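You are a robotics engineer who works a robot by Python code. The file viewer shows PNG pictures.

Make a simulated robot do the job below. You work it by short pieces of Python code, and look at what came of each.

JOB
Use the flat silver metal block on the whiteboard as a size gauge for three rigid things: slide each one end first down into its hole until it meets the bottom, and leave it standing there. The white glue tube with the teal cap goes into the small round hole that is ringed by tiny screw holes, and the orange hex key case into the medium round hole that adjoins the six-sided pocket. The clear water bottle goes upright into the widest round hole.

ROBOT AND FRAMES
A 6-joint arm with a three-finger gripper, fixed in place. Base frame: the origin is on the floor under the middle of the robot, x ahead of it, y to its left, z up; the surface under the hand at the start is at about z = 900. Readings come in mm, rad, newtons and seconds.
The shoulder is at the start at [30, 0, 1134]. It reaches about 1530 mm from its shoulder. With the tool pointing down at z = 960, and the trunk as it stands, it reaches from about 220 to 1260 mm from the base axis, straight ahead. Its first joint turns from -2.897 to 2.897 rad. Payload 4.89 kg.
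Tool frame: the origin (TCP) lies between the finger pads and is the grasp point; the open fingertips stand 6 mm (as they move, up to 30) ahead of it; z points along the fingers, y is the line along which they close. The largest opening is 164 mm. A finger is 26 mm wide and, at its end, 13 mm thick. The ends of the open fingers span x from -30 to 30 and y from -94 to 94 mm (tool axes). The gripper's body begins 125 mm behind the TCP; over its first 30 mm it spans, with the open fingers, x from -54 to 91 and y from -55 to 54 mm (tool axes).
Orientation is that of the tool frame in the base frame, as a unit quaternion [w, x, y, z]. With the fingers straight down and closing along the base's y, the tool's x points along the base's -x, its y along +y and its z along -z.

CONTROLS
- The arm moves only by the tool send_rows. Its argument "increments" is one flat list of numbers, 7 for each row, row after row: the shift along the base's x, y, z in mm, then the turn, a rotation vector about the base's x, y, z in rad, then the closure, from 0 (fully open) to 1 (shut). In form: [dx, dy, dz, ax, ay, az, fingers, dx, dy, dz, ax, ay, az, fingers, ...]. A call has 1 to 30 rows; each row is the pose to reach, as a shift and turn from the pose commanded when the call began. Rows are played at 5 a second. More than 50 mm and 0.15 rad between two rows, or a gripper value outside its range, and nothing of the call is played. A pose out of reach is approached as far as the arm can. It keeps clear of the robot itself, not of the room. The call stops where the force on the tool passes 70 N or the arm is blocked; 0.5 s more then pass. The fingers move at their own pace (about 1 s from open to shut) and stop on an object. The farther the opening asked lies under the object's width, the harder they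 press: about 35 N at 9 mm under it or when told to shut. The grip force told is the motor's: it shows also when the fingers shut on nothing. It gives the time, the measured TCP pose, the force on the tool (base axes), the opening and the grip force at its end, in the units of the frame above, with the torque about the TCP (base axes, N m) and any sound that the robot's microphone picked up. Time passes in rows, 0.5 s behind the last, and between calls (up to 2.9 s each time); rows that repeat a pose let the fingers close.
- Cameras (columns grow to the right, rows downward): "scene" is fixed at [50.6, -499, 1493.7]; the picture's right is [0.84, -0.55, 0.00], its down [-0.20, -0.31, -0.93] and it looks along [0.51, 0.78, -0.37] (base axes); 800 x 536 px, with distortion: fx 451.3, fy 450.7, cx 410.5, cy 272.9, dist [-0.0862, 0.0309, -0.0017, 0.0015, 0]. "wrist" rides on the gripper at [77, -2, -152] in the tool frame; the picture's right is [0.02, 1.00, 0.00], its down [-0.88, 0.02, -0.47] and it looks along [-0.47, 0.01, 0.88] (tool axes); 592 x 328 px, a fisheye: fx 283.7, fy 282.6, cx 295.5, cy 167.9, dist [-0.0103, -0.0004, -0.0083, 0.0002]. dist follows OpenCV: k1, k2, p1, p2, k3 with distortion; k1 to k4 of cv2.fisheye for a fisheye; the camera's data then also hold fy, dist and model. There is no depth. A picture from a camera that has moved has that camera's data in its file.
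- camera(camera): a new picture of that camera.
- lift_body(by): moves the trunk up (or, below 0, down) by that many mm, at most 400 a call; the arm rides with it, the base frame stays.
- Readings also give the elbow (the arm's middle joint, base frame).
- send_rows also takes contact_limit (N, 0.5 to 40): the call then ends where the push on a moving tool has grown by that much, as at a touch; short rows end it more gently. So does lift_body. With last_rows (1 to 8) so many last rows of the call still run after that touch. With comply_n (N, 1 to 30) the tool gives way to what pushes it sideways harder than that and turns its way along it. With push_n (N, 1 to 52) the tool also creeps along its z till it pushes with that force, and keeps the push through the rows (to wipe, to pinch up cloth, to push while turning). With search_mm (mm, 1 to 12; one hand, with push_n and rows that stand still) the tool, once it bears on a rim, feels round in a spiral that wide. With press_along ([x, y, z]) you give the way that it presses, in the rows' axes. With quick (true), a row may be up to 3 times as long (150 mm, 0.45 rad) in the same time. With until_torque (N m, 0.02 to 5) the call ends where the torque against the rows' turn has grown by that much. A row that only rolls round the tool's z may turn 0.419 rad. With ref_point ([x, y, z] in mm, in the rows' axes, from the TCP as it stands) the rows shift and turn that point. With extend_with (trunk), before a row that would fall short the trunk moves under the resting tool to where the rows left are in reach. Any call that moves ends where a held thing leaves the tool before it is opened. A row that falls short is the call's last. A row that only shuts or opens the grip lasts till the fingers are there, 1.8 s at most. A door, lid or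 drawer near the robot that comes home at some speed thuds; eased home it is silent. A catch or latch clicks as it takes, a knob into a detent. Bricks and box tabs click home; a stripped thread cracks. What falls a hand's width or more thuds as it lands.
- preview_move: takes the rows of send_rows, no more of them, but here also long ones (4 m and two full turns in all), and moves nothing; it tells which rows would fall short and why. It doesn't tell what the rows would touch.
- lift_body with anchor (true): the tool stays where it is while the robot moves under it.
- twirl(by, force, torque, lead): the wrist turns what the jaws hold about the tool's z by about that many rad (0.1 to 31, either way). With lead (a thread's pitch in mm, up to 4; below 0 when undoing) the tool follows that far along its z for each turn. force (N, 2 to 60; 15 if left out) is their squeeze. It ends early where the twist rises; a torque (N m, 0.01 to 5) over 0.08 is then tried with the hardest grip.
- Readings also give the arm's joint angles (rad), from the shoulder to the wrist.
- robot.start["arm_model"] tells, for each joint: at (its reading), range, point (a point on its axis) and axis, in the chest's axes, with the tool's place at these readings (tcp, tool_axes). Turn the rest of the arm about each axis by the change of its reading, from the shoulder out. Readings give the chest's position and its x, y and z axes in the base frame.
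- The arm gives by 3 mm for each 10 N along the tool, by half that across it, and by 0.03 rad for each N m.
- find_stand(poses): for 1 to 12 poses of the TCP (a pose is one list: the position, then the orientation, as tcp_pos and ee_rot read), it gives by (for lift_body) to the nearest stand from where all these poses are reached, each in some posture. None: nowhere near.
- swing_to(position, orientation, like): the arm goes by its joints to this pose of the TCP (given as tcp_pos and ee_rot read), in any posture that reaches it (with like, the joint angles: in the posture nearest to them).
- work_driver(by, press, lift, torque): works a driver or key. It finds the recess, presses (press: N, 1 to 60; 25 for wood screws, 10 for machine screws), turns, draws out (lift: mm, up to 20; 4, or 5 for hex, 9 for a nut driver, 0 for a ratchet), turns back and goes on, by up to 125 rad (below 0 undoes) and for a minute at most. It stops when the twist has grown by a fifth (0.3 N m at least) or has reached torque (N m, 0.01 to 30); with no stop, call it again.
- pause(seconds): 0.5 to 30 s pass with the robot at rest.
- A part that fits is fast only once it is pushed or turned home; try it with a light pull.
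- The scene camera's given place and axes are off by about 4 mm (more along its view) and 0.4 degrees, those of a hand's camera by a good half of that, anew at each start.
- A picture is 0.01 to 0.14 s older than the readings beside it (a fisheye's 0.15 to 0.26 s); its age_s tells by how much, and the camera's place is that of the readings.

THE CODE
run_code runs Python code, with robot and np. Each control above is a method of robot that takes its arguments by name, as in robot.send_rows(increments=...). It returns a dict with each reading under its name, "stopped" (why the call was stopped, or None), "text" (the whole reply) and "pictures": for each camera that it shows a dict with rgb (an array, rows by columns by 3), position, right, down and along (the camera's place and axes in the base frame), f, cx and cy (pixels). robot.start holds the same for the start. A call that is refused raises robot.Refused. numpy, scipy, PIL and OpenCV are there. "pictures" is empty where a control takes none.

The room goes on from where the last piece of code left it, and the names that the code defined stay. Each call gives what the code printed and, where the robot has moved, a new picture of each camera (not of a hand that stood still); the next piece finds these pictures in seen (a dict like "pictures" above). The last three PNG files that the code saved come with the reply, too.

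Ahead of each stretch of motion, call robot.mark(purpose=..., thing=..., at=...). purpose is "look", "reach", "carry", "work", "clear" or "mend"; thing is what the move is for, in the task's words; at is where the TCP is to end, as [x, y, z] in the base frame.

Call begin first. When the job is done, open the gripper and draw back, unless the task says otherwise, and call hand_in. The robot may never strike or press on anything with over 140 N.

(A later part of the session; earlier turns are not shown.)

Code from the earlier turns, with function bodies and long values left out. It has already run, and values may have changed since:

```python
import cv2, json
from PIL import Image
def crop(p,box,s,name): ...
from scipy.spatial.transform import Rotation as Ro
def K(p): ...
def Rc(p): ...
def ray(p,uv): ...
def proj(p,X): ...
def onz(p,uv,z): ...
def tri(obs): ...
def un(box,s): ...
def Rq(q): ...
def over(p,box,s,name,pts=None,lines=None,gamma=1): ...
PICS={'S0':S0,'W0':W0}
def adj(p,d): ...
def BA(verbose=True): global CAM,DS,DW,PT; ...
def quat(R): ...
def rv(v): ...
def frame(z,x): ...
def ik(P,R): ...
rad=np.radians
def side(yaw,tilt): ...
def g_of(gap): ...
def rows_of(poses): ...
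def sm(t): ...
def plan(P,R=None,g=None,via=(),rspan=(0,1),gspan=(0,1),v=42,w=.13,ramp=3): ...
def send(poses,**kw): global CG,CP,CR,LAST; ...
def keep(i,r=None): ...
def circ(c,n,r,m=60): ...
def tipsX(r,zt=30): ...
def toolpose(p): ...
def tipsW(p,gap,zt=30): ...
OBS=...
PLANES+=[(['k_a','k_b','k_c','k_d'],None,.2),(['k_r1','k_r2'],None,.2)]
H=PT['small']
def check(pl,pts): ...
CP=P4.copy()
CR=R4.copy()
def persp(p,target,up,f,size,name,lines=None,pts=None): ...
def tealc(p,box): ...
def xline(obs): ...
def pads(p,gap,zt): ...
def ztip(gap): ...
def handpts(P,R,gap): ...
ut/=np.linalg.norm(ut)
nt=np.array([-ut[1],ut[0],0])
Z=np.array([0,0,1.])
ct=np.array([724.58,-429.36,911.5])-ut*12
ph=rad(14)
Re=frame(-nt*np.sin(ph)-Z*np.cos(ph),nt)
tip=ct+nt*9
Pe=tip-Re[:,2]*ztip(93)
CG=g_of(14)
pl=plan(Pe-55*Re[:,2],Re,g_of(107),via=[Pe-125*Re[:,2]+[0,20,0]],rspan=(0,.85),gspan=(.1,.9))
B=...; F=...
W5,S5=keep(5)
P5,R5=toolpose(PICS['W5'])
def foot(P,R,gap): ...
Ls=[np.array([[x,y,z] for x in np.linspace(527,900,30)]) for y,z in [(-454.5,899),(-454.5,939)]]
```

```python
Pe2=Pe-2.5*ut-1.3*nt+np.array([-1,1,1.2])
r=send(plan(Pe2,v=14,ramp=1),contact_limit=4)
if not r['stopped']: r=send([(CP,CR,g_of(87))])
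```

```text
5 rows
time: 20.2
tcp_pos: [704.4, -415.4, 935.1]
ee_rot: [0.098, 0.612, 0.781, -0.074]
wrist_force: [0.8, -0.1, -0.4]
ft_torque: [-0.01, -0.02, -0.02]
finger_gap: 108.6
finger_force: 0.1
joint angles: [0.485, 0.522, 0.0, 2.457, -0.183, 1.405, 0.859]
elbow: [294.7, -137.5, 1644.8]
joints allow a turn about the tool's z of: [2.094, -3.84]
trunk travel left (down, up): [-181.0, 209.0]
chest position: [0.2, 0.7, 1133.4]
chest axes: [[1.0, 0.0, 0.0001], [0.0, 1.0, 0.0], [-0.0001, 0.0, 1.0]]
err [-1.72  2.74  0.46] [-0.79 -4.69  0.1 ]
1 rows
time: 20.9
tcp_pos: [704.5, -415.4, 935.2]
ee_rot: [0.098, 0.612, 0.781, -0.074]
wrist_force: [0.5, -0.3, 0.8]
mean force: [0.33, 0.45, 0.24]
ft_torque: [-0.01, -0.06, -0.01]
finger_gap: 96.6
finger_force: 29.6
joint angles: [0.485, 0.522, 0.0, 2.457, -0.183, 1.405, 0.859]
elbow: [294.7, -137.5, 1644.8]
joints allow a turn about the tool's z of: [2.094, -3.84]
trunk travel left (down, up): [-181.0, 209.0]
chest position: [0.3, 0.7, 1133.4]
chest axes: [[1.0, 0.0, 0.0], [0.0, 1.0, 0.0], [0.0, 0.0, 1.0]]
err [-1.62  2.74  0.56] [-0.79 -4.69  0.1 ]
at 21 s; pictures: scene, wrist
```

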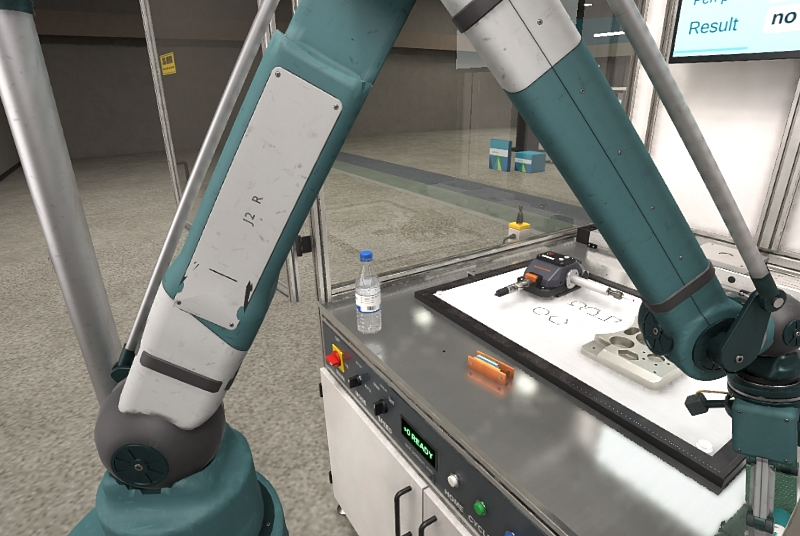

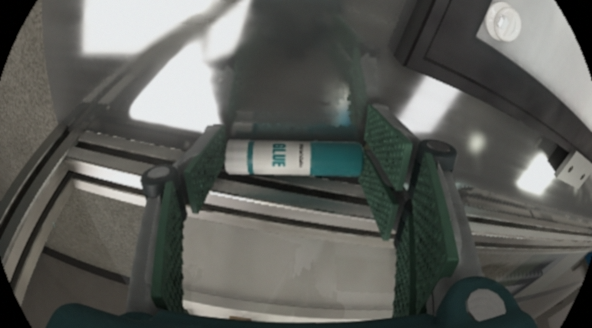

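```python
W6,S6=keep(6);P6,R6=toolpose(PICS['W6']);print(P6)
Pd=CP+[-75,105,0]
robot.mark(purpose='mend',thing='white glue tube with the teal cap',at=Pd.tolist())
r=send(plan(Pd,via=[CP+[-50,15,4],CP+[-75,75,4]],v=20,ramp=2))
if not r['stopped']: r=send([(CP,CR,g_of(112))])
```

```text
cam in tool [  76.15    1.28 -152.25] [-0.78 -1.38 -0.96]
[ 707.77 -415.25  935.68]
9 rows
time: 23.1
tcp_pos: [631.2, -312.5, 936.3]
ee_rot: [0.097, 0.612, 0.781, -0.074]
wrist_force: [0.4, 0.3, 2.2]
ft_torque: [0.01, -0.1, 0.0]
finger_gap: 96.6
finger_force: 29.8
joint angles: [0.394, 0.398, 0.0, 2.559, -0.199, 1.424, 0.948]
elbow: [243.0, -85.1, 1679.7]
joints allow a turn about the tool's z of: [1.92, -3.84]
trunk travel left (down, up): [-181.0, 209.0]
chest position: [0.3, 0.7, 1133.5]
chest axes: [[1.0, 0.0, 0.0], [0.0, 1.0, 0.0], [0.0, 0.0, 1.0]]
err [0.08 0.64 1.66] [ 0.44 -3.13 -0.05]
1 rows
time: 24.1
tcp_pos: [631.2, -312.6, 936.4]
ee_rot: [0.097, 0.612, 0.781, -0.074]
wrist_force: [-0.5, -0.1, 0.1]
mean force: [0.04, 0.21, 0.22]
ft_torque: [0.01, 0.02, 0.0]
finger_gap: 111.7
finger_force: 0.0
joint angles: [0.396, 0.398, 0.0, 2.557, -0.197, 1.424, 0.948]
elbow: [243.0, -85.1, 1679.7]
joints allow a turn about the tool's z of: [1.92, -3.84]
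trunk travel left (down, up): [-181.0, 209.0]
chest position: [0.3, 0.7, 1133.4]
chest axes: [[1.0, 0.0, 0.0], [0.0, 1.0, 0.0], [0.0, 0.0, 1.0]]
err [0.08 0.54 1.76] [ 0.44 -3.13 -0.05]
at 24 s; pictures: scene, wrist
```

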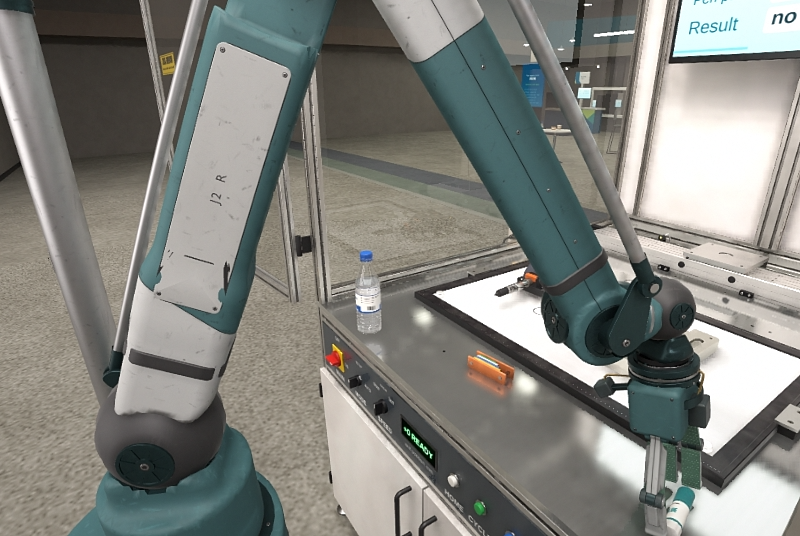

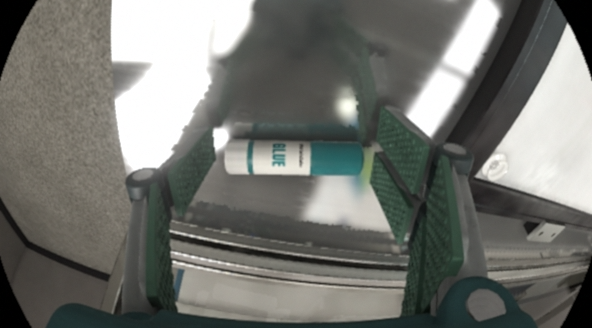

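```python
W7,S7=keep(7);P7,R7=toolpose(PICS['W7']);print(P7)
W7b=adj(robot.camera(camera='wrist')['pictures']['wrist'],DW)
print(tealc(W7,(200,100,400,200)),tealc(W7b,(200,100,400,200)))
def ortho(p,c,ex,ey,hw,hh,s,name=None,gamma=1,grid=10):
    xs=np.arange(-hw*s,hw*s+1)/s;ys=np.arange(-hh*s,hh*s+1)/s;xx,yy=np.meshgrid(xs,ys)
    m=proj(p,(np.array(c)+xx[...,None]*np.array(ex)+yy[...,None]*np.array(ey)).reshape(-1,3)).reshape(*xx.shape,2).astype(np.float32)
    im=cv2.remap(p['rgb'],m[...,0],m[...,1],cv2.INTER_CUBIC);im=(255*(im/255.)**gamma).astype(np.uint8);o=im.copy()
    if grid:
        for x in np.arange(-(hw//grid)*grid,hw+1,grid):
            for y in np.arange(-(hh//grid)*grid,hh+1,grid): cv2.drawMarker(o,(int((x+hw)*s),int((y+hh)*s)),(255,0,0),cv2.MARKER_CROSS,15 if x==0 and y==0 else 5,1)
    if name: Image.fromarray(o).save(name)
    return im
e=onz(W7b,[(226.5,157),(361,159)],911.7);print(e,np.linalg.norm(e[1]-e[0]))
ct=e.mean(0);ut=(e[1]-e[0])/np.linalg.norm(e[1]-e[0]);nt=np.array([-ut[1],ut[0],0])
for p,nm in((W7b,'a.png'),(S7,'b.png')):
    v=np.cross(ct-p['position'],ut);v/=np.linalg.norm(v);ortho(p,ct,ut,v,60,22,10,nm,.8)
```

```text
cam in tool [  77.7    -1.43 -151.13] [-0.09 -0.62 -1.12]
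[ 631.44 -311.83  935.31]
[337.83 166.04] [336.52 168.53]
[[ 588.32 -342.13  911.7 ]
 [ 682.51 -318.32  911.7 ]] 97.15734824950003
at 24 s; pictures: a.png, b.png
```

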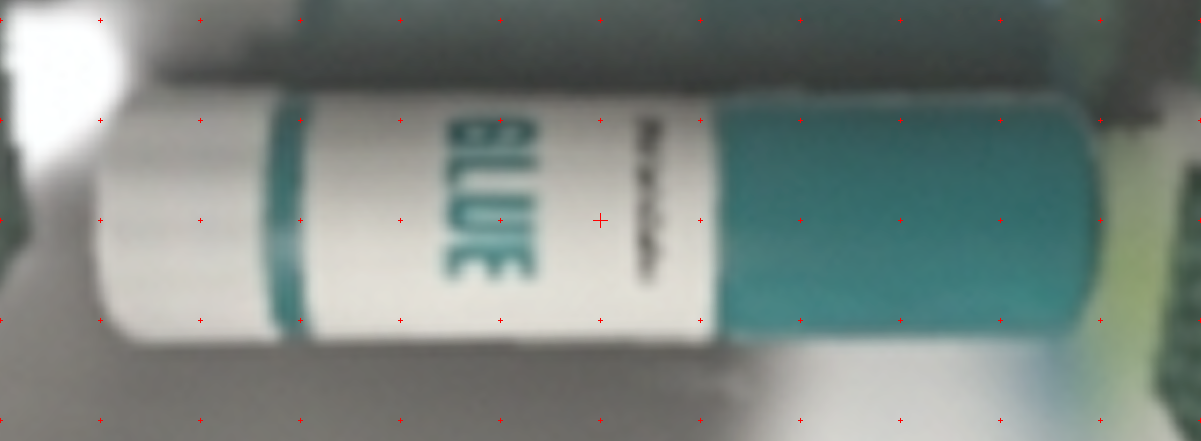

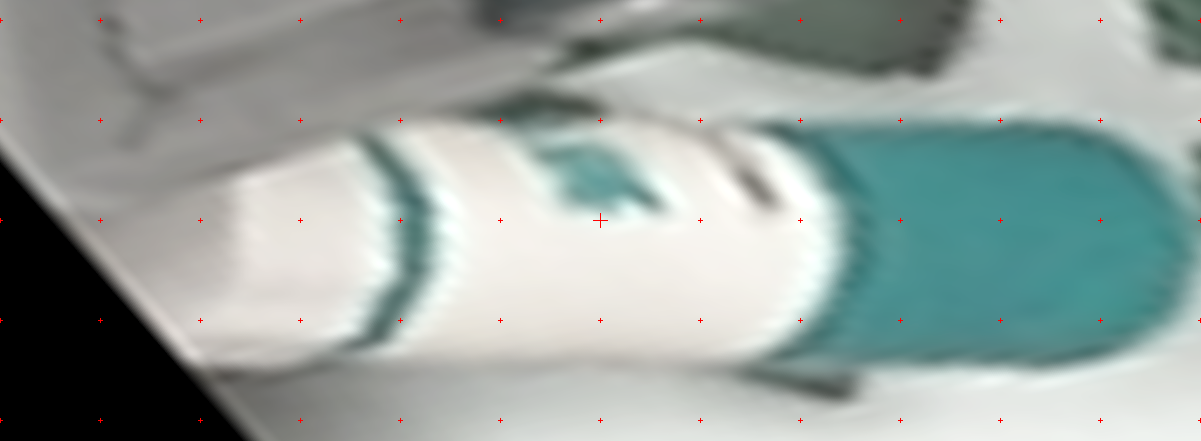

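```python
al=rad(3);Rg=frame(-ut*np.sin(al)-Z*np.cos(al),ut)
tip=ct+ut*20;tip[2]=899+.7+30*np.sin(al);Pg=tip-30*Rg[:,2];print(Pg)
pl=plan(Pg+[0,0,38],Rg,g_of(58),via=[CP+[0,8,55],Pg+[0,0,68]],rspan=(.25,1),gspan=(.45,1),ramp=2,w=.14)
for P,R,g in pl:
    F,B=handpts(P,R,163.5*(1-g));print(P,ik(P,R),F.min(0)[1:],B.min(0)[1:])
robot.mark(purpose='mend',thing='white glue tube with the teal cap',at=Pg.tolist())
r=send(pl)
```

```text
[ 656.32 -324.94  931.23]
[ 631.68 -311.64  948.21] [ 0.39  0.38  2.53 -0.2   1.43  0.95] [-345.82  918.6 ] [-347.04 1056.43]
[ 633.09 -311.24  958.94] [ 0.39  0.36  2.5  -0.2   1.44  1.02] [-340.83  929.85] [-344.08 1067.36]
[ 634.42 -311.43  965.11] [ 0.39  0.36  2.48 -0.2   1.46  1.15] [-343.69  937.  ] [-338.7  1074.06]
[ 635.86 -311.88  970.03] [ 0.39  0.36  2.46 -0.19  1.49  1.29] [-352.67  942.83] [-344.37 1079.72]
[ 637.48 -312.56  974.3 ] [ 0.4   0.37  2.45 -0.18  1.51  1.42] [-361.21  945.94] [-353.75 1084.92]
[ 639.35 -313.49  978.11] [ 0.4   0.37  2.43 -0.17  1.53  1.55] [-368.36  948.75] [-362.44 1089.81]
[ 641.56 -314.72  981.47] [ 0.41  0.37  2.42 -0.16  1.55  1.67] [-374.14  951.41] [-370.37 1094.41]
[ 644.24 -316.36  984.23] [ 0.42  0.38  2.41 -0.14  1.56  1.8 ] [-378.94  953.72] [-377.5  1098.53]
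[ 647.5  -318.52  985.86] [ 0.43  0.39  2.39 -0.12  1.58  1.93] [-385.33  955.11] [-383.83 1101.61]
[ 651.07 -321.01  985.28] [ 0.44  0.4   2.39 -0.1   1.59  2.05] [-390.25  954.46] [-389.13 1102.56]
[ 653.92 -323.11  982.05] [ 0.45  0.41  2.39 -0.08  1.6   2.18] [-392.74  951.3 ] [-392.59 1100.9 ]
[ 655.65 -324.42  976.9 ] [ 0.46  0.42  2.39 -0.06  1.61  2.3 ] [-392.22  946.17] [-393.81 1097.33]
[ 656.23 -324.87  972.27] [ 0.46  0.43  2.4  -0.04  1.61  2.39] [-389.95  941.19] [-393.39 1093.75]
[ 656.32 -324.94  969.23] [ 0.47  0.43  2.4  -0.03  1.61  2.43] [-387.97  937.98] [-392.79 1091.23]
14 rows
time: 27.3
tcp_pos: [655.0, -324.9, 969.6]
ee_rot: [0.001, 0.992, 0.126, -0.029]
wrist_force: [0.0, 0.5, 0.3]
ft_torque: [-0.02, -0.02, -0.01]
finger_gap: 57.9
finger_force: 0.1
joint angles: [0.466, 0.438, 0.0, 2.405, -0.033, 1.616, 2.424]
elbow: [254.1, -115.3, 1673.0]
joints allow a turn about the tool's z of: [0.524, -5.411]
trunk travel left (down, up): [-181.0, 209.0]
chest position: [0.3, 0.8, 1133.4]
chest axes: [[1.0, 0.0, 0.0], [0.0, 1.0, -0.0001], [0.0, 0.0001, 1.0]]
err [-1.32  0.04  0.37] [3.81 6.56 4.94]
at 27 s; pictures: scene, wrist
```

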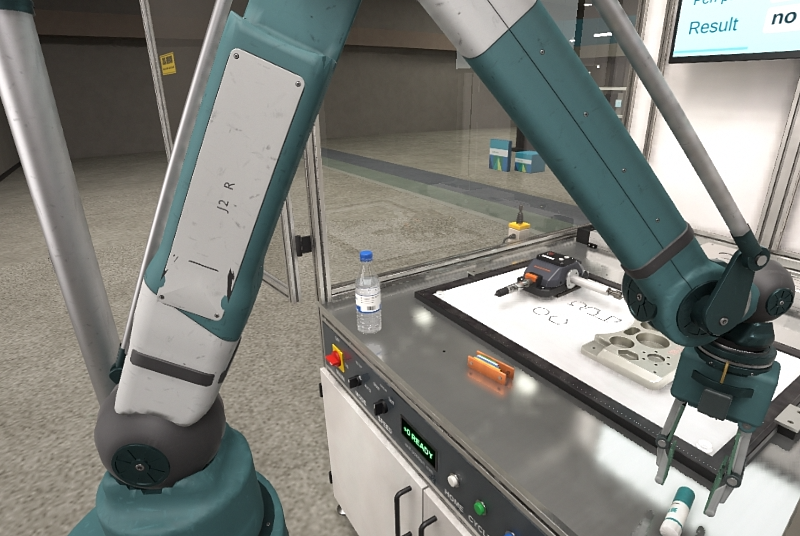

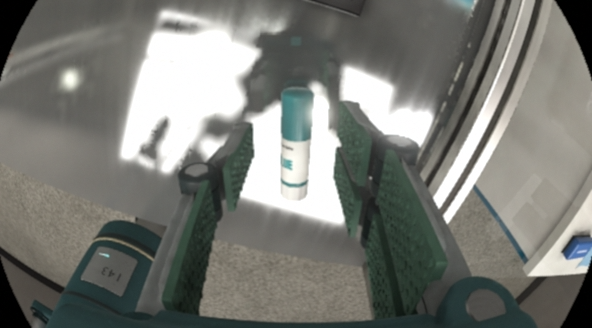

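```python
W8,S8=keep(8);P8,R8=toolpose(PICS['W8']);print(P8,1e3*Ro.from_matrix(R8@CR.T).as_rotvec())
for p,nm in((W8,'a.png'),(S8,'b.png')):
    v=np.cross(ct-p['position'],ut);v/=np.linalg.norm(v);print(v);ortho(p,ct,ut,v,60,22,10,nm,1.2)
```

```text
cam in tool [  78.38   -1.26 -151.17] [-1.47  2.65  2.23]
[ 657.11 -324.91  968.39] [3.78 4.34 2.73]
[ 0.25 -0.97  0.  ]
[ 0.24 -0.97 -0.03]
at 27 s; pictures: a.png, b.png
```

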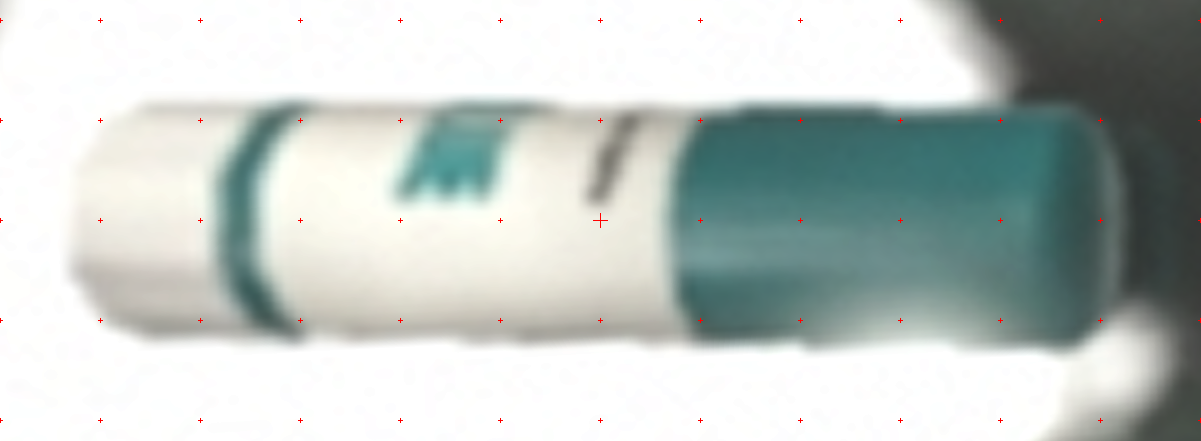

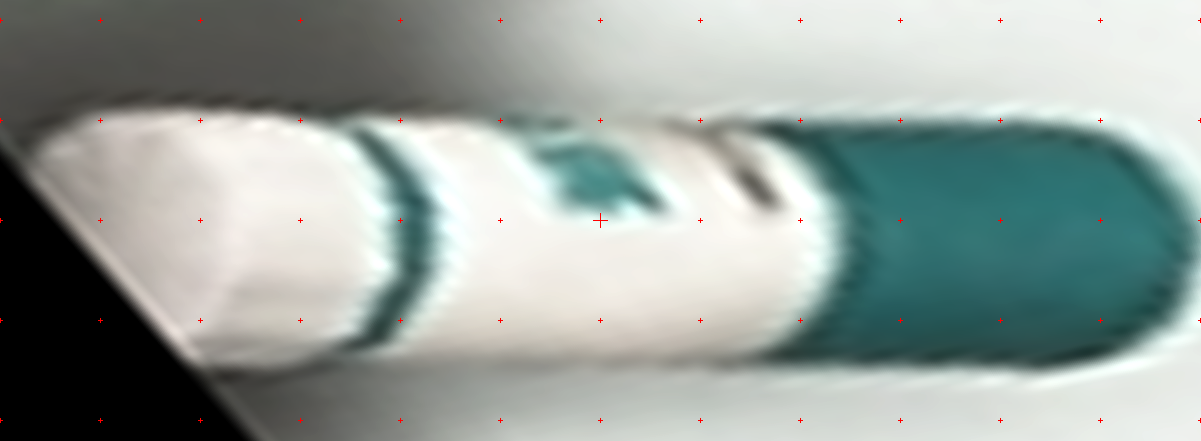

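```python
r=send(plan(Pg+[0,0,.3],v=14,ramp=1),contact_limit=4)
if r['stopped']:
    CP=np.array([Pg[0],Pg[1],CP[2]]);r=send([(CP+[0,0,.7],CR,g_of(19))])
else: r=send([(CP,CR,g_of(19))])
```

```text
4 rows
time: 29.3
tcp_pos: [655.2, -326.3, 931.0]
ee_rot: [0.001, 0.992, 0.126, -0.029]
wrist_force: [0.4, 0.0, 0.3]
ft_torque: [0.0, -0.01, -0.01]
finger_gap: 57.9
finger_force: 0.0
joint angles: [0.466, 0.489, 0.0, 2.473, -0.033, 1.614, 2.421]
elbow: [278.2, -121.4, 1657.2]
joints allow a turn about the tool's z of: [0.524, -5.411]
trunk travel left (down, up): [-181.0, 209.0]
chest position: [0.3, 0.7, 1133.4]
chest axes: [[1.0, 0.0, 0.0], [0.0, 1.0, 0.0], [0.0, 0.0, 1.0]]
err [-1.12 -1.36 -0.53] [3.81 6.56 4.94]
1 rows
time: 30.3
tcp_pos: [655.3, -326.2, 931.1]
ee_rot: [0.001, 0.992, 0.126, -0.029]
wrist_force: [-0.8, 1.2, -0.1]
mean force: [0.03, 0.03, 0.43]
ft_torque: [0.05, 0.04, 0.03]
finger_gap: 25.0
finger_force: 16.9
joint angles: [0.466, 0.489, 0.0, 2.473, -0.033, 1.614, 2.421]
elbow: [278.2, -121.4, 1657.2]
joints allow a turn about the tool's z of: [0.524, -5.411]
trunk travel left (down, up): [-181.0, 209.0]
chest position: [0.3, 0.7, 1133.4]
chest axes: [[1.0, 0.0, 0.0], [0.0, 1.0, 0.0], [0.0, 0.0, 1.0]]
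err [-1.02 -1.26 -0.43] [3.81 6.56 4.94]
at 30 s; pictures: scene, wrist
```

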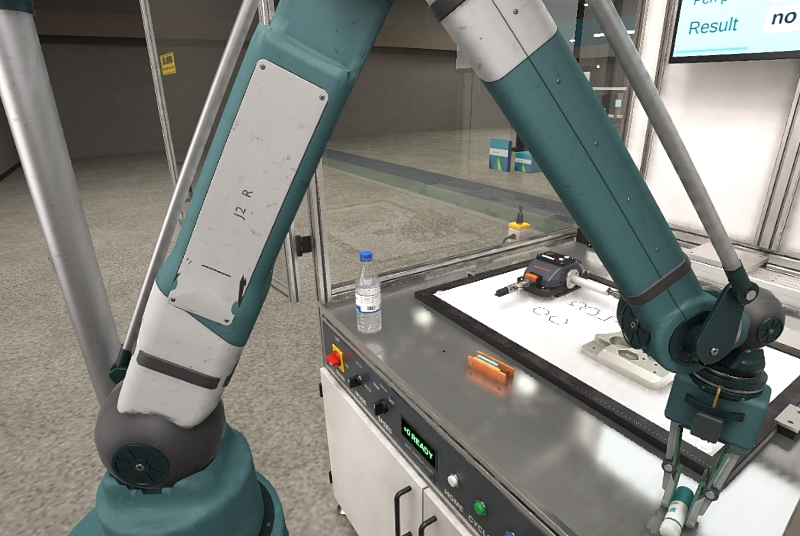

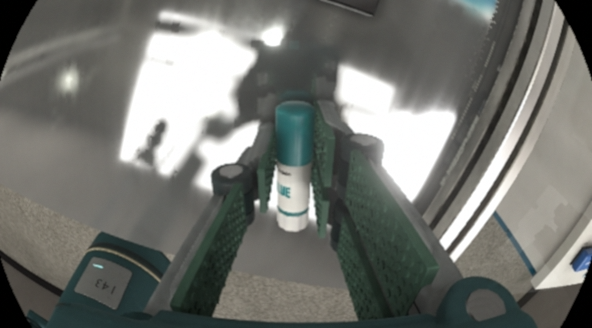

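```python
W9,S9=keep(9);P9,R9=toolpose(PICS['W9']);print(P9)
Bt=R9.T@(ct-48*ut-P9);Bt[1]=0;At=R9.T@(-ut);At[1]=0;At/=np.linalg.norm(At);print(Bt,At,np.degrees(np.arcsin(At[2])))
Rp=side(22,np.degrees(np.arcsin(At[2])))
robot.mark(purpose='carry',thing='white glue tube with the teal cap',at=(H+[0,0,-6]-Rp@Bt).tolist())
r=send(plan(CP+[0,4,25],v=14,ramp=1))
Wa=robot.camera(camera='wrist')['pictures']['wrist']
r=robot.pause(seconds=1.5);print(r['finger_gap'],r['finger_force'])
Wb=robot.camera(camera='wrist')['pictures']['wrist']
def strip(ps,box,s,name):
    ims=[np.array(Image.fromarray(p['rgb']).crop(box).resize(((box[2]-box[0])*s,(box[3]-box[1])*s),Image.BICUBIC)) for p in ps];Image.fromarray(np.hstack(ims)).save(name)
strip([W9,Wa,Wb],(258,90,330,240),6,'a.png')
```

```text
cam in tool [  77.89   -2.1  -152.54] [-2.25  3.3  -0.21]
[ 656.98 -325.78  931.23]
[-68.81   0.    23.35] [-1.    0.    0.05] 3.151150683531584
3 rows
time: 31.3
tcp_pos: [656.4, -320.6, 955.5]
ee_rot: [0.001, 0.992, 0.127, -0.029]
wrist_force: [0.5, 0.2, 0.1]
ft_torque: [0.01, -0.04, 0.0]
finger_gap: 25.0
finger_force: 16.4
joint angles: [0.461, 0.452, 0.0, 2.429, -0.033, 1.614, 2.426]
elbow: [263.3, -114.1, 1667.5]
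joints allow a turn about the tool's z of: [0.524, -5.411]
trunk travel left (down, up): [-181.0, 209.0]
chest position: [0.3, 0.7, 1133.4]
chest axes: [[1.0, 0.0, 0.0], [0.0, 1.0, 0.0], [0.0, 0.0, 1.0]]
err [ 0.08  0.34 -1.03] [3.87 6.57 6.92]
25.0 17.0
at 33 s; pictures: scene, wrist, a.png
```

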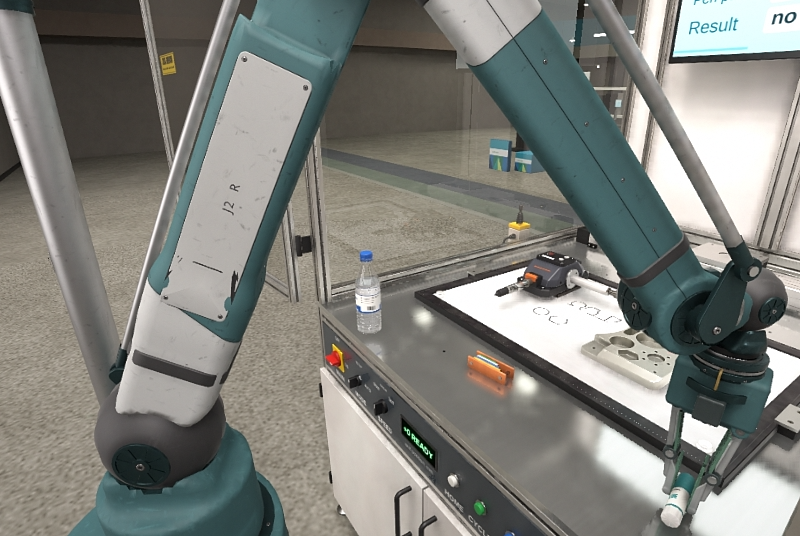

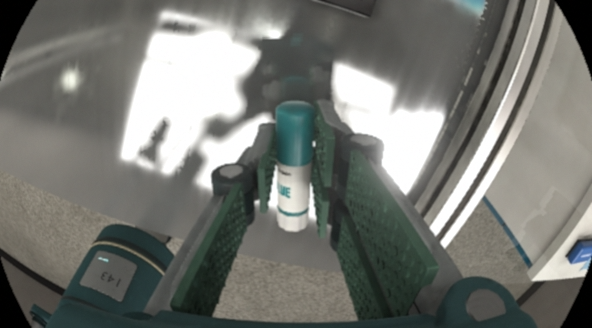

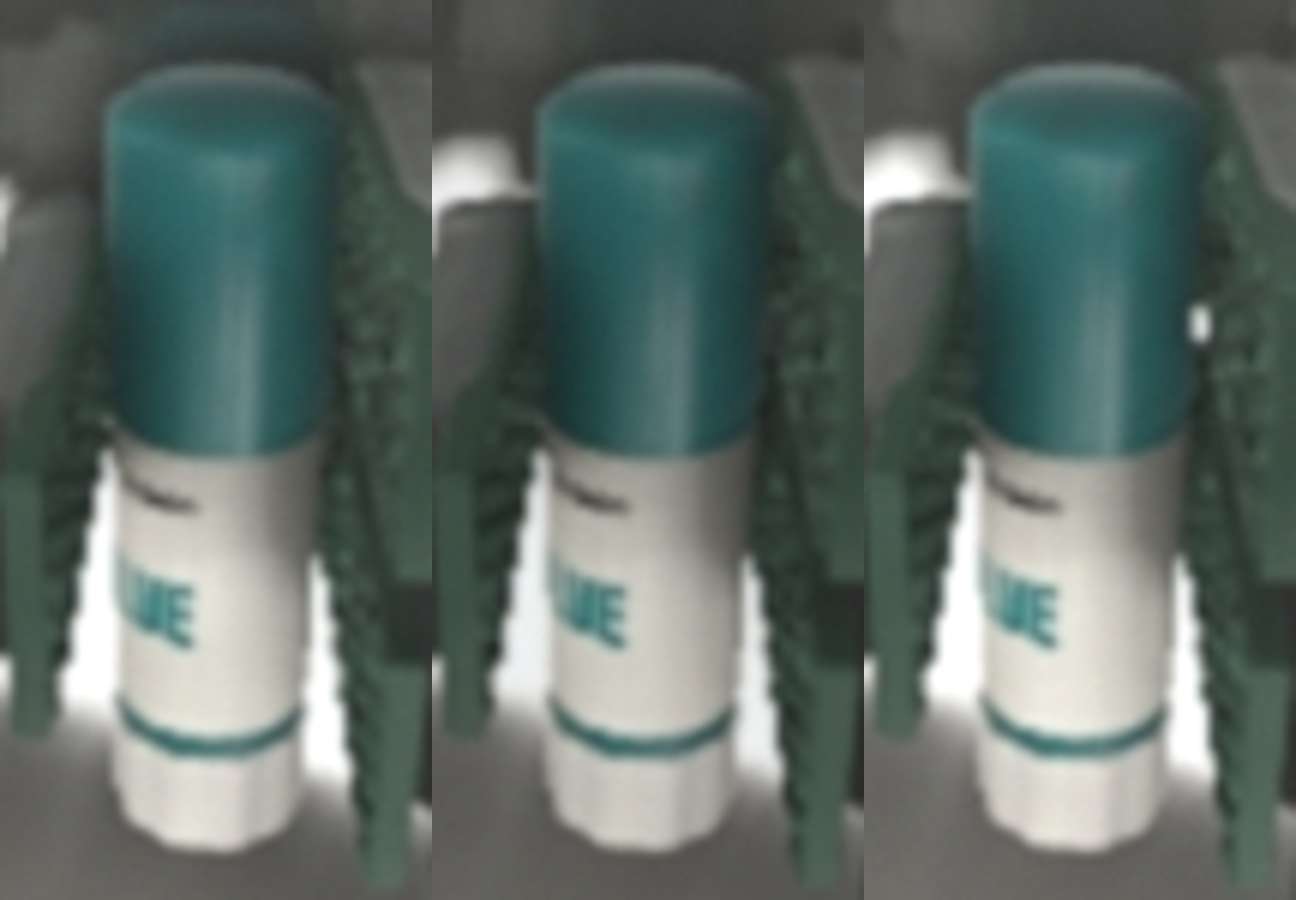

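```python
Ph=H+[0,0,36]-Rp@Bt
pl=plan(Ph,Rp,via=[CP+[25,50,85],Ph+[-90,-40,45]],rspan=(0,.95),w=.125)
check(pl,[Bt]);print(robot.preview_move(increments=rows_of(pl+[(Ph+[0,0,-44],Rp,CG)]))['text']);print(ik(Ph+[0,0,-44],Rp),ik(Ph+[0,0,-44]-40*Rp[:,2],Rp))
```

```text
[ 659.19 -315.91  964.6 ] [ 0.46  0.43  2.42 -0.02  1.59  2.43] wrist [ 667.93 -314.15 1261.46] obj [[592.0, -333.0, 943.0]]
[ 667.03 -305.2   979.34] [0.46 0.4  2.4  0.02 1.56 2.43] wrist [ 660.53 -308.41 1276.25] obj [[601.0, -322.0, 954.0]]
[ 680.58 -290.25  996.21] [0.45 0.36 2.38 0.08 1.49 2.42] wrist [ 649.21 -301.72 1291.33] obj [[617.0, -307.0, 965.0]]
[ 698.52 -273.15 1012.05] [0.46 0.33 2.37 0.17 1.41 2.4 ] wrist [ 634.48 -295.73 1301.19] obj [[639.0, -289.0, 974.0]]
[ 716.07 -257.91 1023.9 ] [0.46 0.31 2.38 0.25 1.33 2.37] wrist [ 620.35 -291.55 1303.03] obj [[661.0, -273.0, 978.0]]
[ 733.38 -243.78 1033.33] [0.46 0.3  2.39 0.35 1.25 2.34] wrist [ 607.41 -288.31 1298.59] obj [[684.0, -257.0, 982.0]]
[ 750.64 -230.35 1041.08] [0.47 0.3  2.42 0.45 1.18 2.29] wrist [ 596.27 -285.42 1288.77] obj [[708.0, -242.0, 984.0]]
[ 768.05 -217.33 1047.54] [0.47 0.31 2.46 0.55 1.11 2.24] wrist [ 587.54 -282.45 1274.23] obj [[732.0, -227.0, 985.0]]
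[ 785.84 -204.5  1052.92] [0.47 0.33 2.5  0.66 1.05 2.18] wrist [ 581.79 -279.04 1255.45] obj [[757.0, -212.0, 987.0]]
[ 804.27 -191.66 1057.3 ] [0.46 0.36 2.55 0.78 0.99 2.11] wrist [ 579.63 -274.87 1232.87] obj [[783.0, -197.0, 988.0]]
[ 823.68 -178.59 1060.67] [0.46 0.41 2.61 0.91 0.93 2.03] wrist [ 581.68 -269.58 1206.84] obj [[810.0, -182.0, 989.0]]
[ 844.61 -165.01 1062.89] [0.44 0.46 2.66 1.04 0.88 1.95] wrist [ 588.72 -262.8  1177.64] obj [[839.0, -165.0, 990.0]]
[ 867.94 -150.52 1063.54] [0.42 0.53 2.72 1.19 0.83 1.85] wrist [ 601.84 -254.01 1145.3 ] obj [[871.0, -148.0, 991.0]]
[ 895.64 -134.28 1061.51] [0.39 0.61 2.77 1.34 0.78 1.74] wrist [ 623.13 -242.32 1109.15] obj [[907.0, -129.0, 990.0]]
[ 920.93 -120.57 1056.36] [0.36 0.68 2.8  1.46 0.75 1.66] wrist [ 646.23 -231.1  1079.41] obj [[938.0, -114.0, 986.0]]
[ 937.93 -112.14 1050.51] [0.34 0.71 2.8  1.49 0.73 1.63] wrist [ 662.98 -223.23 1066.84] obj [[956.0, -105.0, 981.0]]
[ 946.27 -108.32 1046.71] [0.33 0.72 2.8  1.49 0.72 1.63] wrist [ 671.32 -219.41 1063.04] obj [[964.0, -101.0, 977.0]]
every row is in reach
[0.33 0.8  2.86 1.49 0.72 1.63] [0.37 0.78 2.9  1.49 0.76 1.63]
at 33 s; pictures: scene, wrist
```

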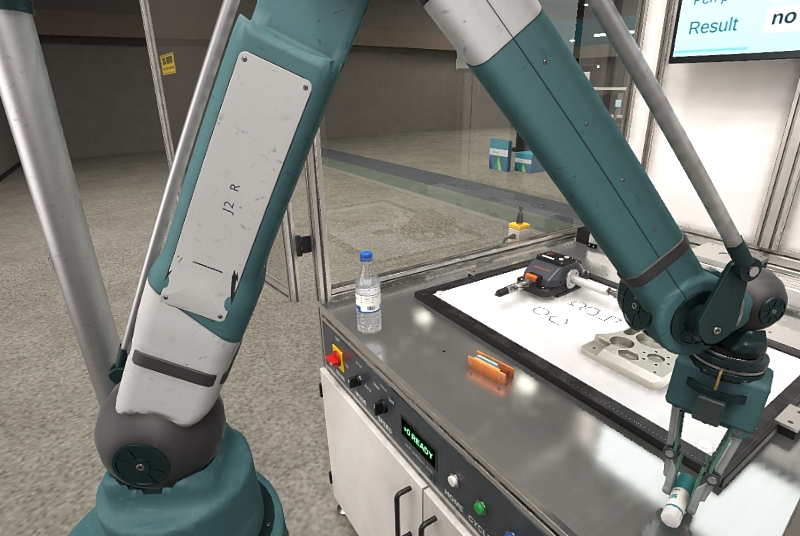

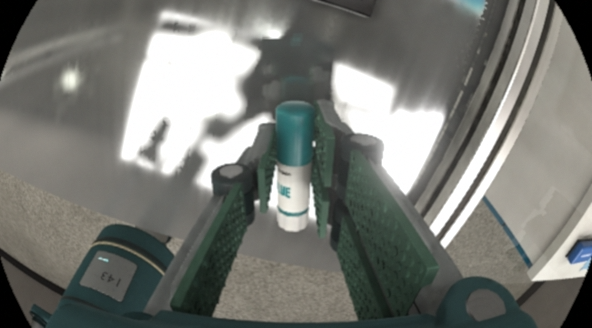

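```python
pl=plan(Ph,Rp,via=[CP+[25,50,85],Ph+[-90,-40,45]],rspan=(0,.95),w=.11,v=34)
r=send(pl)
```

```text
19 rows
time: 37.0
tcp_pos: [945.5, -108.3, 1046.2]
ee_rot: [-0.13, 0.714, 0.137, 0.675]
wrist_force: [0.7, -0.2, -0.8]
ft_torque: [0.02, 0.04, 0.0]
finger_gap: 25.0
finger_force: 17.1
joint angles: [0.33, 0.721, 0.0, 2.796, 1.482, 0.714, 1.641]
elbow: [398.8, -126.2, 1580.6]
joints allow a turn about the tool's z of: [1.222, -4.538]
trunk travel left (down, up): [-181.0, 209.0]
chest position: [0.3, 0.7, 1133.4]
chest axes: [[1.0, 0.0, 0.0], [0.0, 1.0, 0.0], [0.0, 0.0, 1.0]]
err [-0.77  0.02 -0.51] [ 0.26  1.19 -4.18]
at 37 s; pictures: scene, wrist
```

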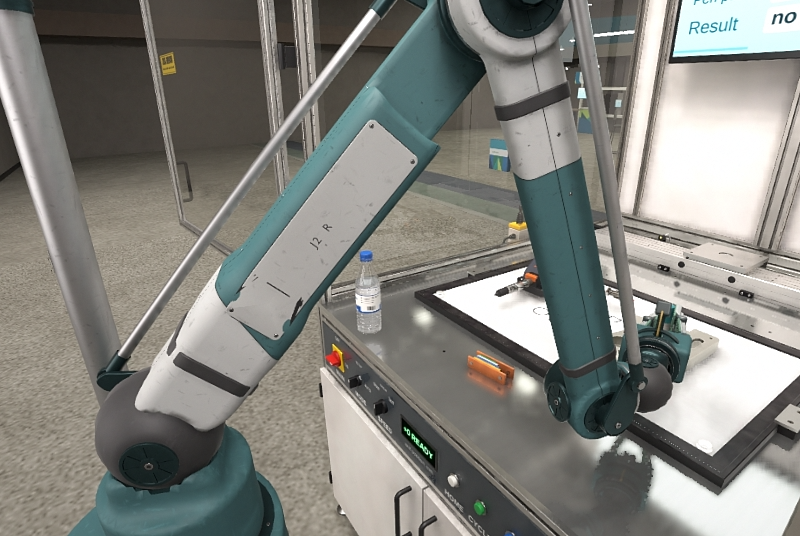

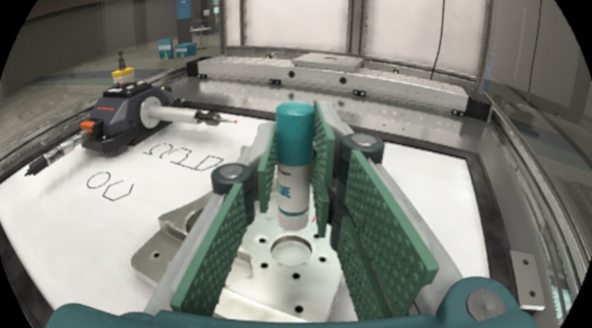

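```python
W10,S10=keep(10);P10,R10=toolpose(PICS['W10']);print(P10,P10+R10@Bt,R10@At*100)
def darkspot(p,uv,r=4):
    g=cv2.GaussianBlur(p['rgb'].astype(np.float32).mean(2),(0,0),.7);x,y=np.round(uv).astype(int)
    w=g[y-r:y+r+1,x-r:x+r+1];j,i=np.unravel_index(w.argmin(),w.shape);x+=i-r;y+=j-r
    w=g[y-4:y+5,x-4:x+5];t=np.clip((np.median(w)+w.min())/2-w,0,None);yy,xx=np.mgrid[-4:5,-4:5]
    return (x+(t*xx).sum()/t.sum(),y+(t*yy).sum()/t.sum())
for k,uv in {'s1':(296,276),'s2':(265,266),'s3':(262,241),'s5':(317,236),'s6':(322,259),'h1':(299,309),'h3':(156,255),'clamp':(532,292)}.items():
    q=darkspot(W10,uv,1);print(k,np.round(q,1),proj(W10,PT[k]))
    if k!='s5': OBS.append(('W10',k,q,.3))
OBS.append(('W10','ruby',(235,122),.7))
for k in list(PICS):
    if k not in('S0','W0','W1','W10'): globals().setdefault('OLD',{})[k]=PICS.pop(k)
PLANES[3]=(['dot'],899.3,.7)
BA()
W10=CAM['W10'];H=np.mean([PT[f's{i}'] for i in range(1,7)],0);print(H)
over(W10,(240,180,350,300),8,'a.png',None,[circ(H,Z,18),circ(H-6*Z,Z,18),circ(P10+R10@Bt,Z,12.3)])
```

```text
cam in tool [  78.87   -0.64 -150.96] [ 0.21 -0.87  1.28]
[ 946.93 -108.78 1048.2 ] [ 964.86 -101.45  978.16] [  -0.3    0.1 -100. ]
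s1 [295.7 275.6] [[296.74 280.03]]
s2 [263.9 265.1] [[264.49 269.09]]
s3 [262.  240.3] [[262.76 244.54]]
s5 [317.7 234.9] [[317.73 239.9 ]]
s6 [322.1 259.1] [[323.15 263.22]]
h1 [298.4 308.8] [[299.32 313.85]]
h3 [156.1 254.9] [[157.96 257.77]]
clamp [532.  293.5] [[531.34 295.63]]
cost 23.14351712021924 n 120 DS [-0.13  7.26  0.78 -7.26  1.39  3.63] DW [ 0.15  0.03 -1.02 -5.65  2.51 -0.86] sd [0.46 0.46 0.65 1.29 1.37 1.41]
big [1033.53  -53.43  941.64] [2.19 1.35 0.86] [('S0', [-0.1, 0.0]), ('W0', [-0.0, 0.1])]
clamp [ 989.79 -357.59  926.5 ] [0.98 0.58 0.89] [('S0', [-0.0, -0.2]), ('W0', [-0.4, -0.2]), ('W10', [-0.1, -0.0])]
dot [636.43 246.23 898.99] [0.91 1.44 0.66] [('S0', [0.0, -0.1]), ('W0', [-0.1, -0.1]), ('W1', [0.1, 0.1])]
fr_fr [ 760.49 -343.25  911.12] [2.21 0.78 2.39] [('S0', [0.1, -0.0]), ('W0', [0.1, -0.1])]
h1 [ 911.76 -128.17  941.6 ] [0.84 0.46 0.84] [('S0', [0.0, -0.1]), ('W0', [0.2, 0.2]), ('W1', [0.0, 0.2]), ('W10', [0.0, 0.1])]
h2 [1034.04 -129.75  941.65] [1.44 0.78 0.86] [('S0', [0.1, 0.1]), ('W0', [0.2, -0.0])]
h3 [911.61  22.2  926.93] [1.06 1.07 1.23] [('S0', [0.0, -0.2]), ('W0', [0.1, -0.1]), ('W10', [0.1, 0.0])]
k_a [656.1   58.36 929.45] [2.81 3.08 2.55] [('W1', [0.4, -0.1]), ('S0', [0.5, 0.0])]
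k_b [688.95  64.47 929.46] [3.15 3.14 2.55] [('W1', [-0.4, -0.0]), ('S0', [-0.3, -0.2])]
k_c [672.56 166.97 929.47] [2.96 3.95 2.54] [('W1', [-0.3, 0.3]), ('S0', [-0.5, 0.2])]
k_d [638.89 160.74 929.45] [2.64 3.82 2.54] [('W1', [0.2, 0.1]), ('S0', [0.1, 0.1])]
k_r1 [654.61  72.51 913.89] [2.22 2.54 2.19] [('W1', [0.1, 0.1]), ('S0', [0.0, 0.2])]
k_r2 [641.6  152.83 913.89] [2.11 3.07 2.18] [('W1', [-0.0, 0.0]), ('S0', [-0.1, -0.0])]
mag_l [806.31 487.18 919.79] [2.89 4.38 1.96] [('S0', [-0.0, 0.6]), ('W0', [0.3, 0.3])]
mag_r [ 801.87 -288.47  919.72] [2.26 0.76 1.86] [('S0', [-0.7, 0.2]), ('W0', [-0.1, 0.7]), ('W1', [-0.7, 0.0])]
med [965.16 -14.13 941.64] [1.98 1.37 0.86] [('S0', [-0.0, 0.1]), ('W0', [0.0, 0.0])]
med2 [1101.67  -12.86  941.64] [2.51 1.53 0.86] [('S0', [0.1, 0.1]), ('W0', [0.2, -0.0])]
ruby [1174.67   88.09  954.12] [6.31 3.53 3.4 ] [('S0', [0.0, 0.1]), ('W0', [0.1, -0.1]), ('W10', [0.3, -0.6])]
s1 [ 941.04 -114.28  941.67] [0.94 0.49 0.85] [('S0', [0.1, -0.1]), ('W0', [0.1, 0.1]), ('W1', [0.1, -0.3]), ('W10', [0.1, 0.0])]
s2 [940.76 -85.23 941.65] [0.95 0.54 0.85] [('S0', [0.1, -0.0]), ('W0', [0.1, -0.0]), ('W1', [-0.1, -0.1]), ('W10', [-0.1, -0.0])]
s3 [966.57 -70.47 941.64] [1.04 0.6  0.86] [('S0', [0.1, 0.1]), ('W0', [0.1, 0.2]), ('W10', [-0.0, 0.1])]
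s4 [991.96 -85.4  941.64] [1.36 0.79 0.86] [('S0', [0.0, -0.0]), ('W0', [0.0, -0.0])]
s5 [ 991.96 -115.1   941.65] [1.34 0.75 0.86] [('S0', [-0.0, 0.1]), ('W0', [-0.0, 0.1])]
s6 [ 966.52 -128.77  941.64] [1.01 0.48 0.86] [('S0', [0.1, -0.0]), ('W0', [0.0, -0.0]), ('W10', [-0.0, 0.0])]
small [966.51 -99.44 941.64] [1.3  0.76 0.86] [('S0', [-0.2, 0.0]), ('W0', [-0.2, 0.1])]
wb_fl [790.3  506.   914.74] [2.56 4.21 1.62] [('S0', [-0.4, -0.5]), ('W0', [-0.4, -0.0]), ('W1', [-0.8, -0.4])]
wb_fr [ 792.13 -308.22  914.62] [1.73 0.65 1.51] [('S0', [-0.2, 0.1]), ('W0', [-0.1, 0.0]), ('W1', [-0.1, 0.3])]
[966.47 -99.88 941.65]
at 37 s; pictures: a.png
```

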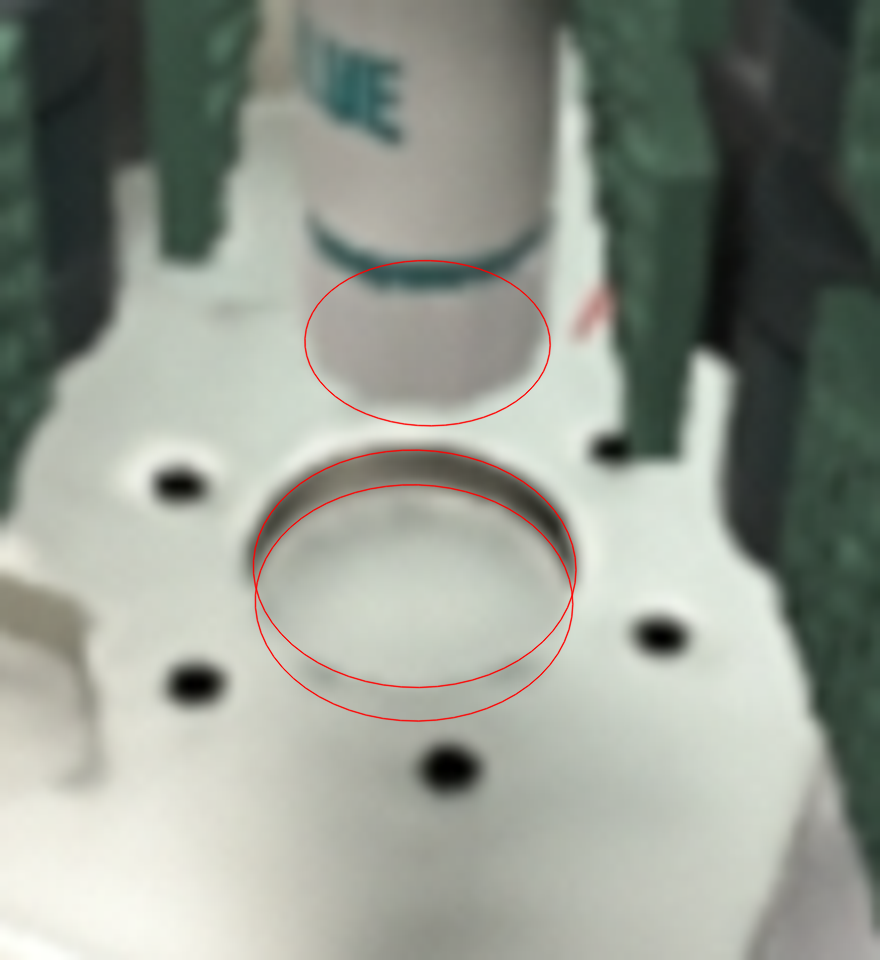

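```python
Pt=CP+[1,1.5,-47];c0=CP.copy()
r=send([(c0+[.7,1,-12],CR,CG),(c0+[1,1.5,-26],CR,CG),(c0+[1,1.5,-36],CR,CG)]+[(c0+[1,1.5,-z],CR,CG) for z in(39,41,43,45,47)],contact_limit=3)
Pn,Rn=toolpose(r['pictures']['wrist']) if r['pictures'] else toolpose(robot.camera(camera='wrist')['pictures']['wrist']);print(Pn+Rn@Bt,Rn@At*100)
```

```text
8 rows
time: 39.9
tcp_pos: [945.4, -105.4, 1002.9]
ee_rot: [-0.131, 0.715, 0.138, 0.673]
wrist_force: [-0.8, 0.0, 0.8]
ft_torque: [0.0, -0.01, 0.0]
finger_gap: 25.0
finger_force: 15.8
joint angles: [0.326, 0.798, 0.0, 2.861, 1.482, 0.71, 1.641]
elbow: [432.0, -134.8, 1548.8]
joints allow a turn about the tool's z of: [1.222, -4.538]
trunk travel left (down, up): [-181.0, 209.0]
chest position: [0.3, 0.7, 1133.4]
chest axes: [[1.0, 0.0, 0.0], [0.0, 1.0, 0.0], [0.0, 0.0, 1.0]]
stopped in row 8: the force on the tool changed by as much as was asked; the commanded pose now lies on the row's line, as far along as the tool got
err [-1.87  1.42  3.19] [-0.48  5.41 -1.15]
[966.02 -98.47 934.87] [  -0.51    0.16 -100.  ]
at 40 s; pictures: scene, wrist
```

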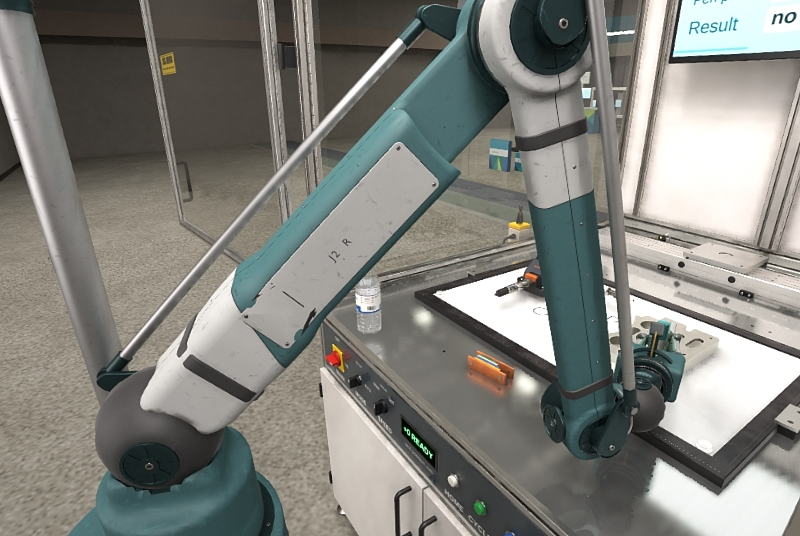

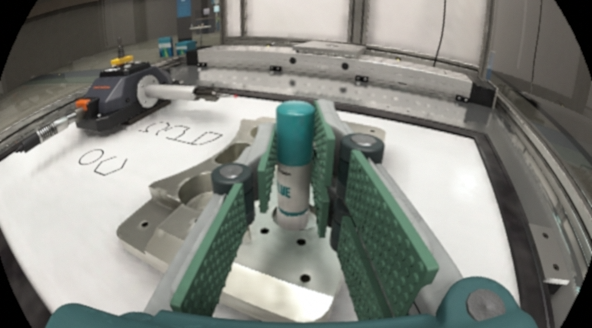

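```python
W11,S11=keep(11)
CP=np.array([Pt[0],Pt[1],1003.4])
robot.mark(purpose='clear',thing='white glue tube with the teal cap',at=(CP-45*CR[:,2]+[0,0,30]).tolist())
r=send([(CP,CR,g_of(x)) for x in(27,36,52)])
V=persp(CAM['S0'],[1000,-40,935],Z,6000,(1200,800),'a.png',lines=[circ(PT['med']-d*Z,Z,28) for d in(0,20)]+[circ(PT['big']-d*Z,Z,37.5) for d in(0,20)])
V=persp(CAM['W0'],[1000,-40,935],Z,4000,(1200,800),'b.png',lines=[circ(PT['med']-d*Z,Z,28) for d in(0,20)]+[circ(PT['big']-d*Z,Z,37.5) for d in(0,20)])
```

```text
cam in tool [  78.63   -0.25 -149.84] [-0.96  1.59  1.81]
3 rows
time: 41.2
tcp_pos: [945.8, -105.7, 1003.0]
ee_rot: [-0.131, 0.715, 0.138, 0.673]
wrist_force: [-0.3, 0.8, 0.4]
mean force: [-0.41, 0.25, 0.03]
ft_torque: [0.01, 0.01, -0.01]
finger_gap: 51.6
finger_force: 0.1
joint angles: [0.326, 0.798, 0.0, 2.861, 1.482, 0.71, 1.641]
elbow: [430.1, -135.6, 1546.3]
joints allow a turn about the tool's z of: [1.222, -4.538]
trunk travel left (down, up): [-181.0, 209.0]
chest position: [0.3, 0.7, 1133.4]
chest axes: [[1.0, 0.0, 0.0], [0.0, 1.0, 0.0], [0.0, 0.0, 1.0]]
err [-1.47  1.12 -0.4 ] [-0.48  5.41 -1.15]
at 41 s; pictures: scene, wrist, a.png, b.png
```

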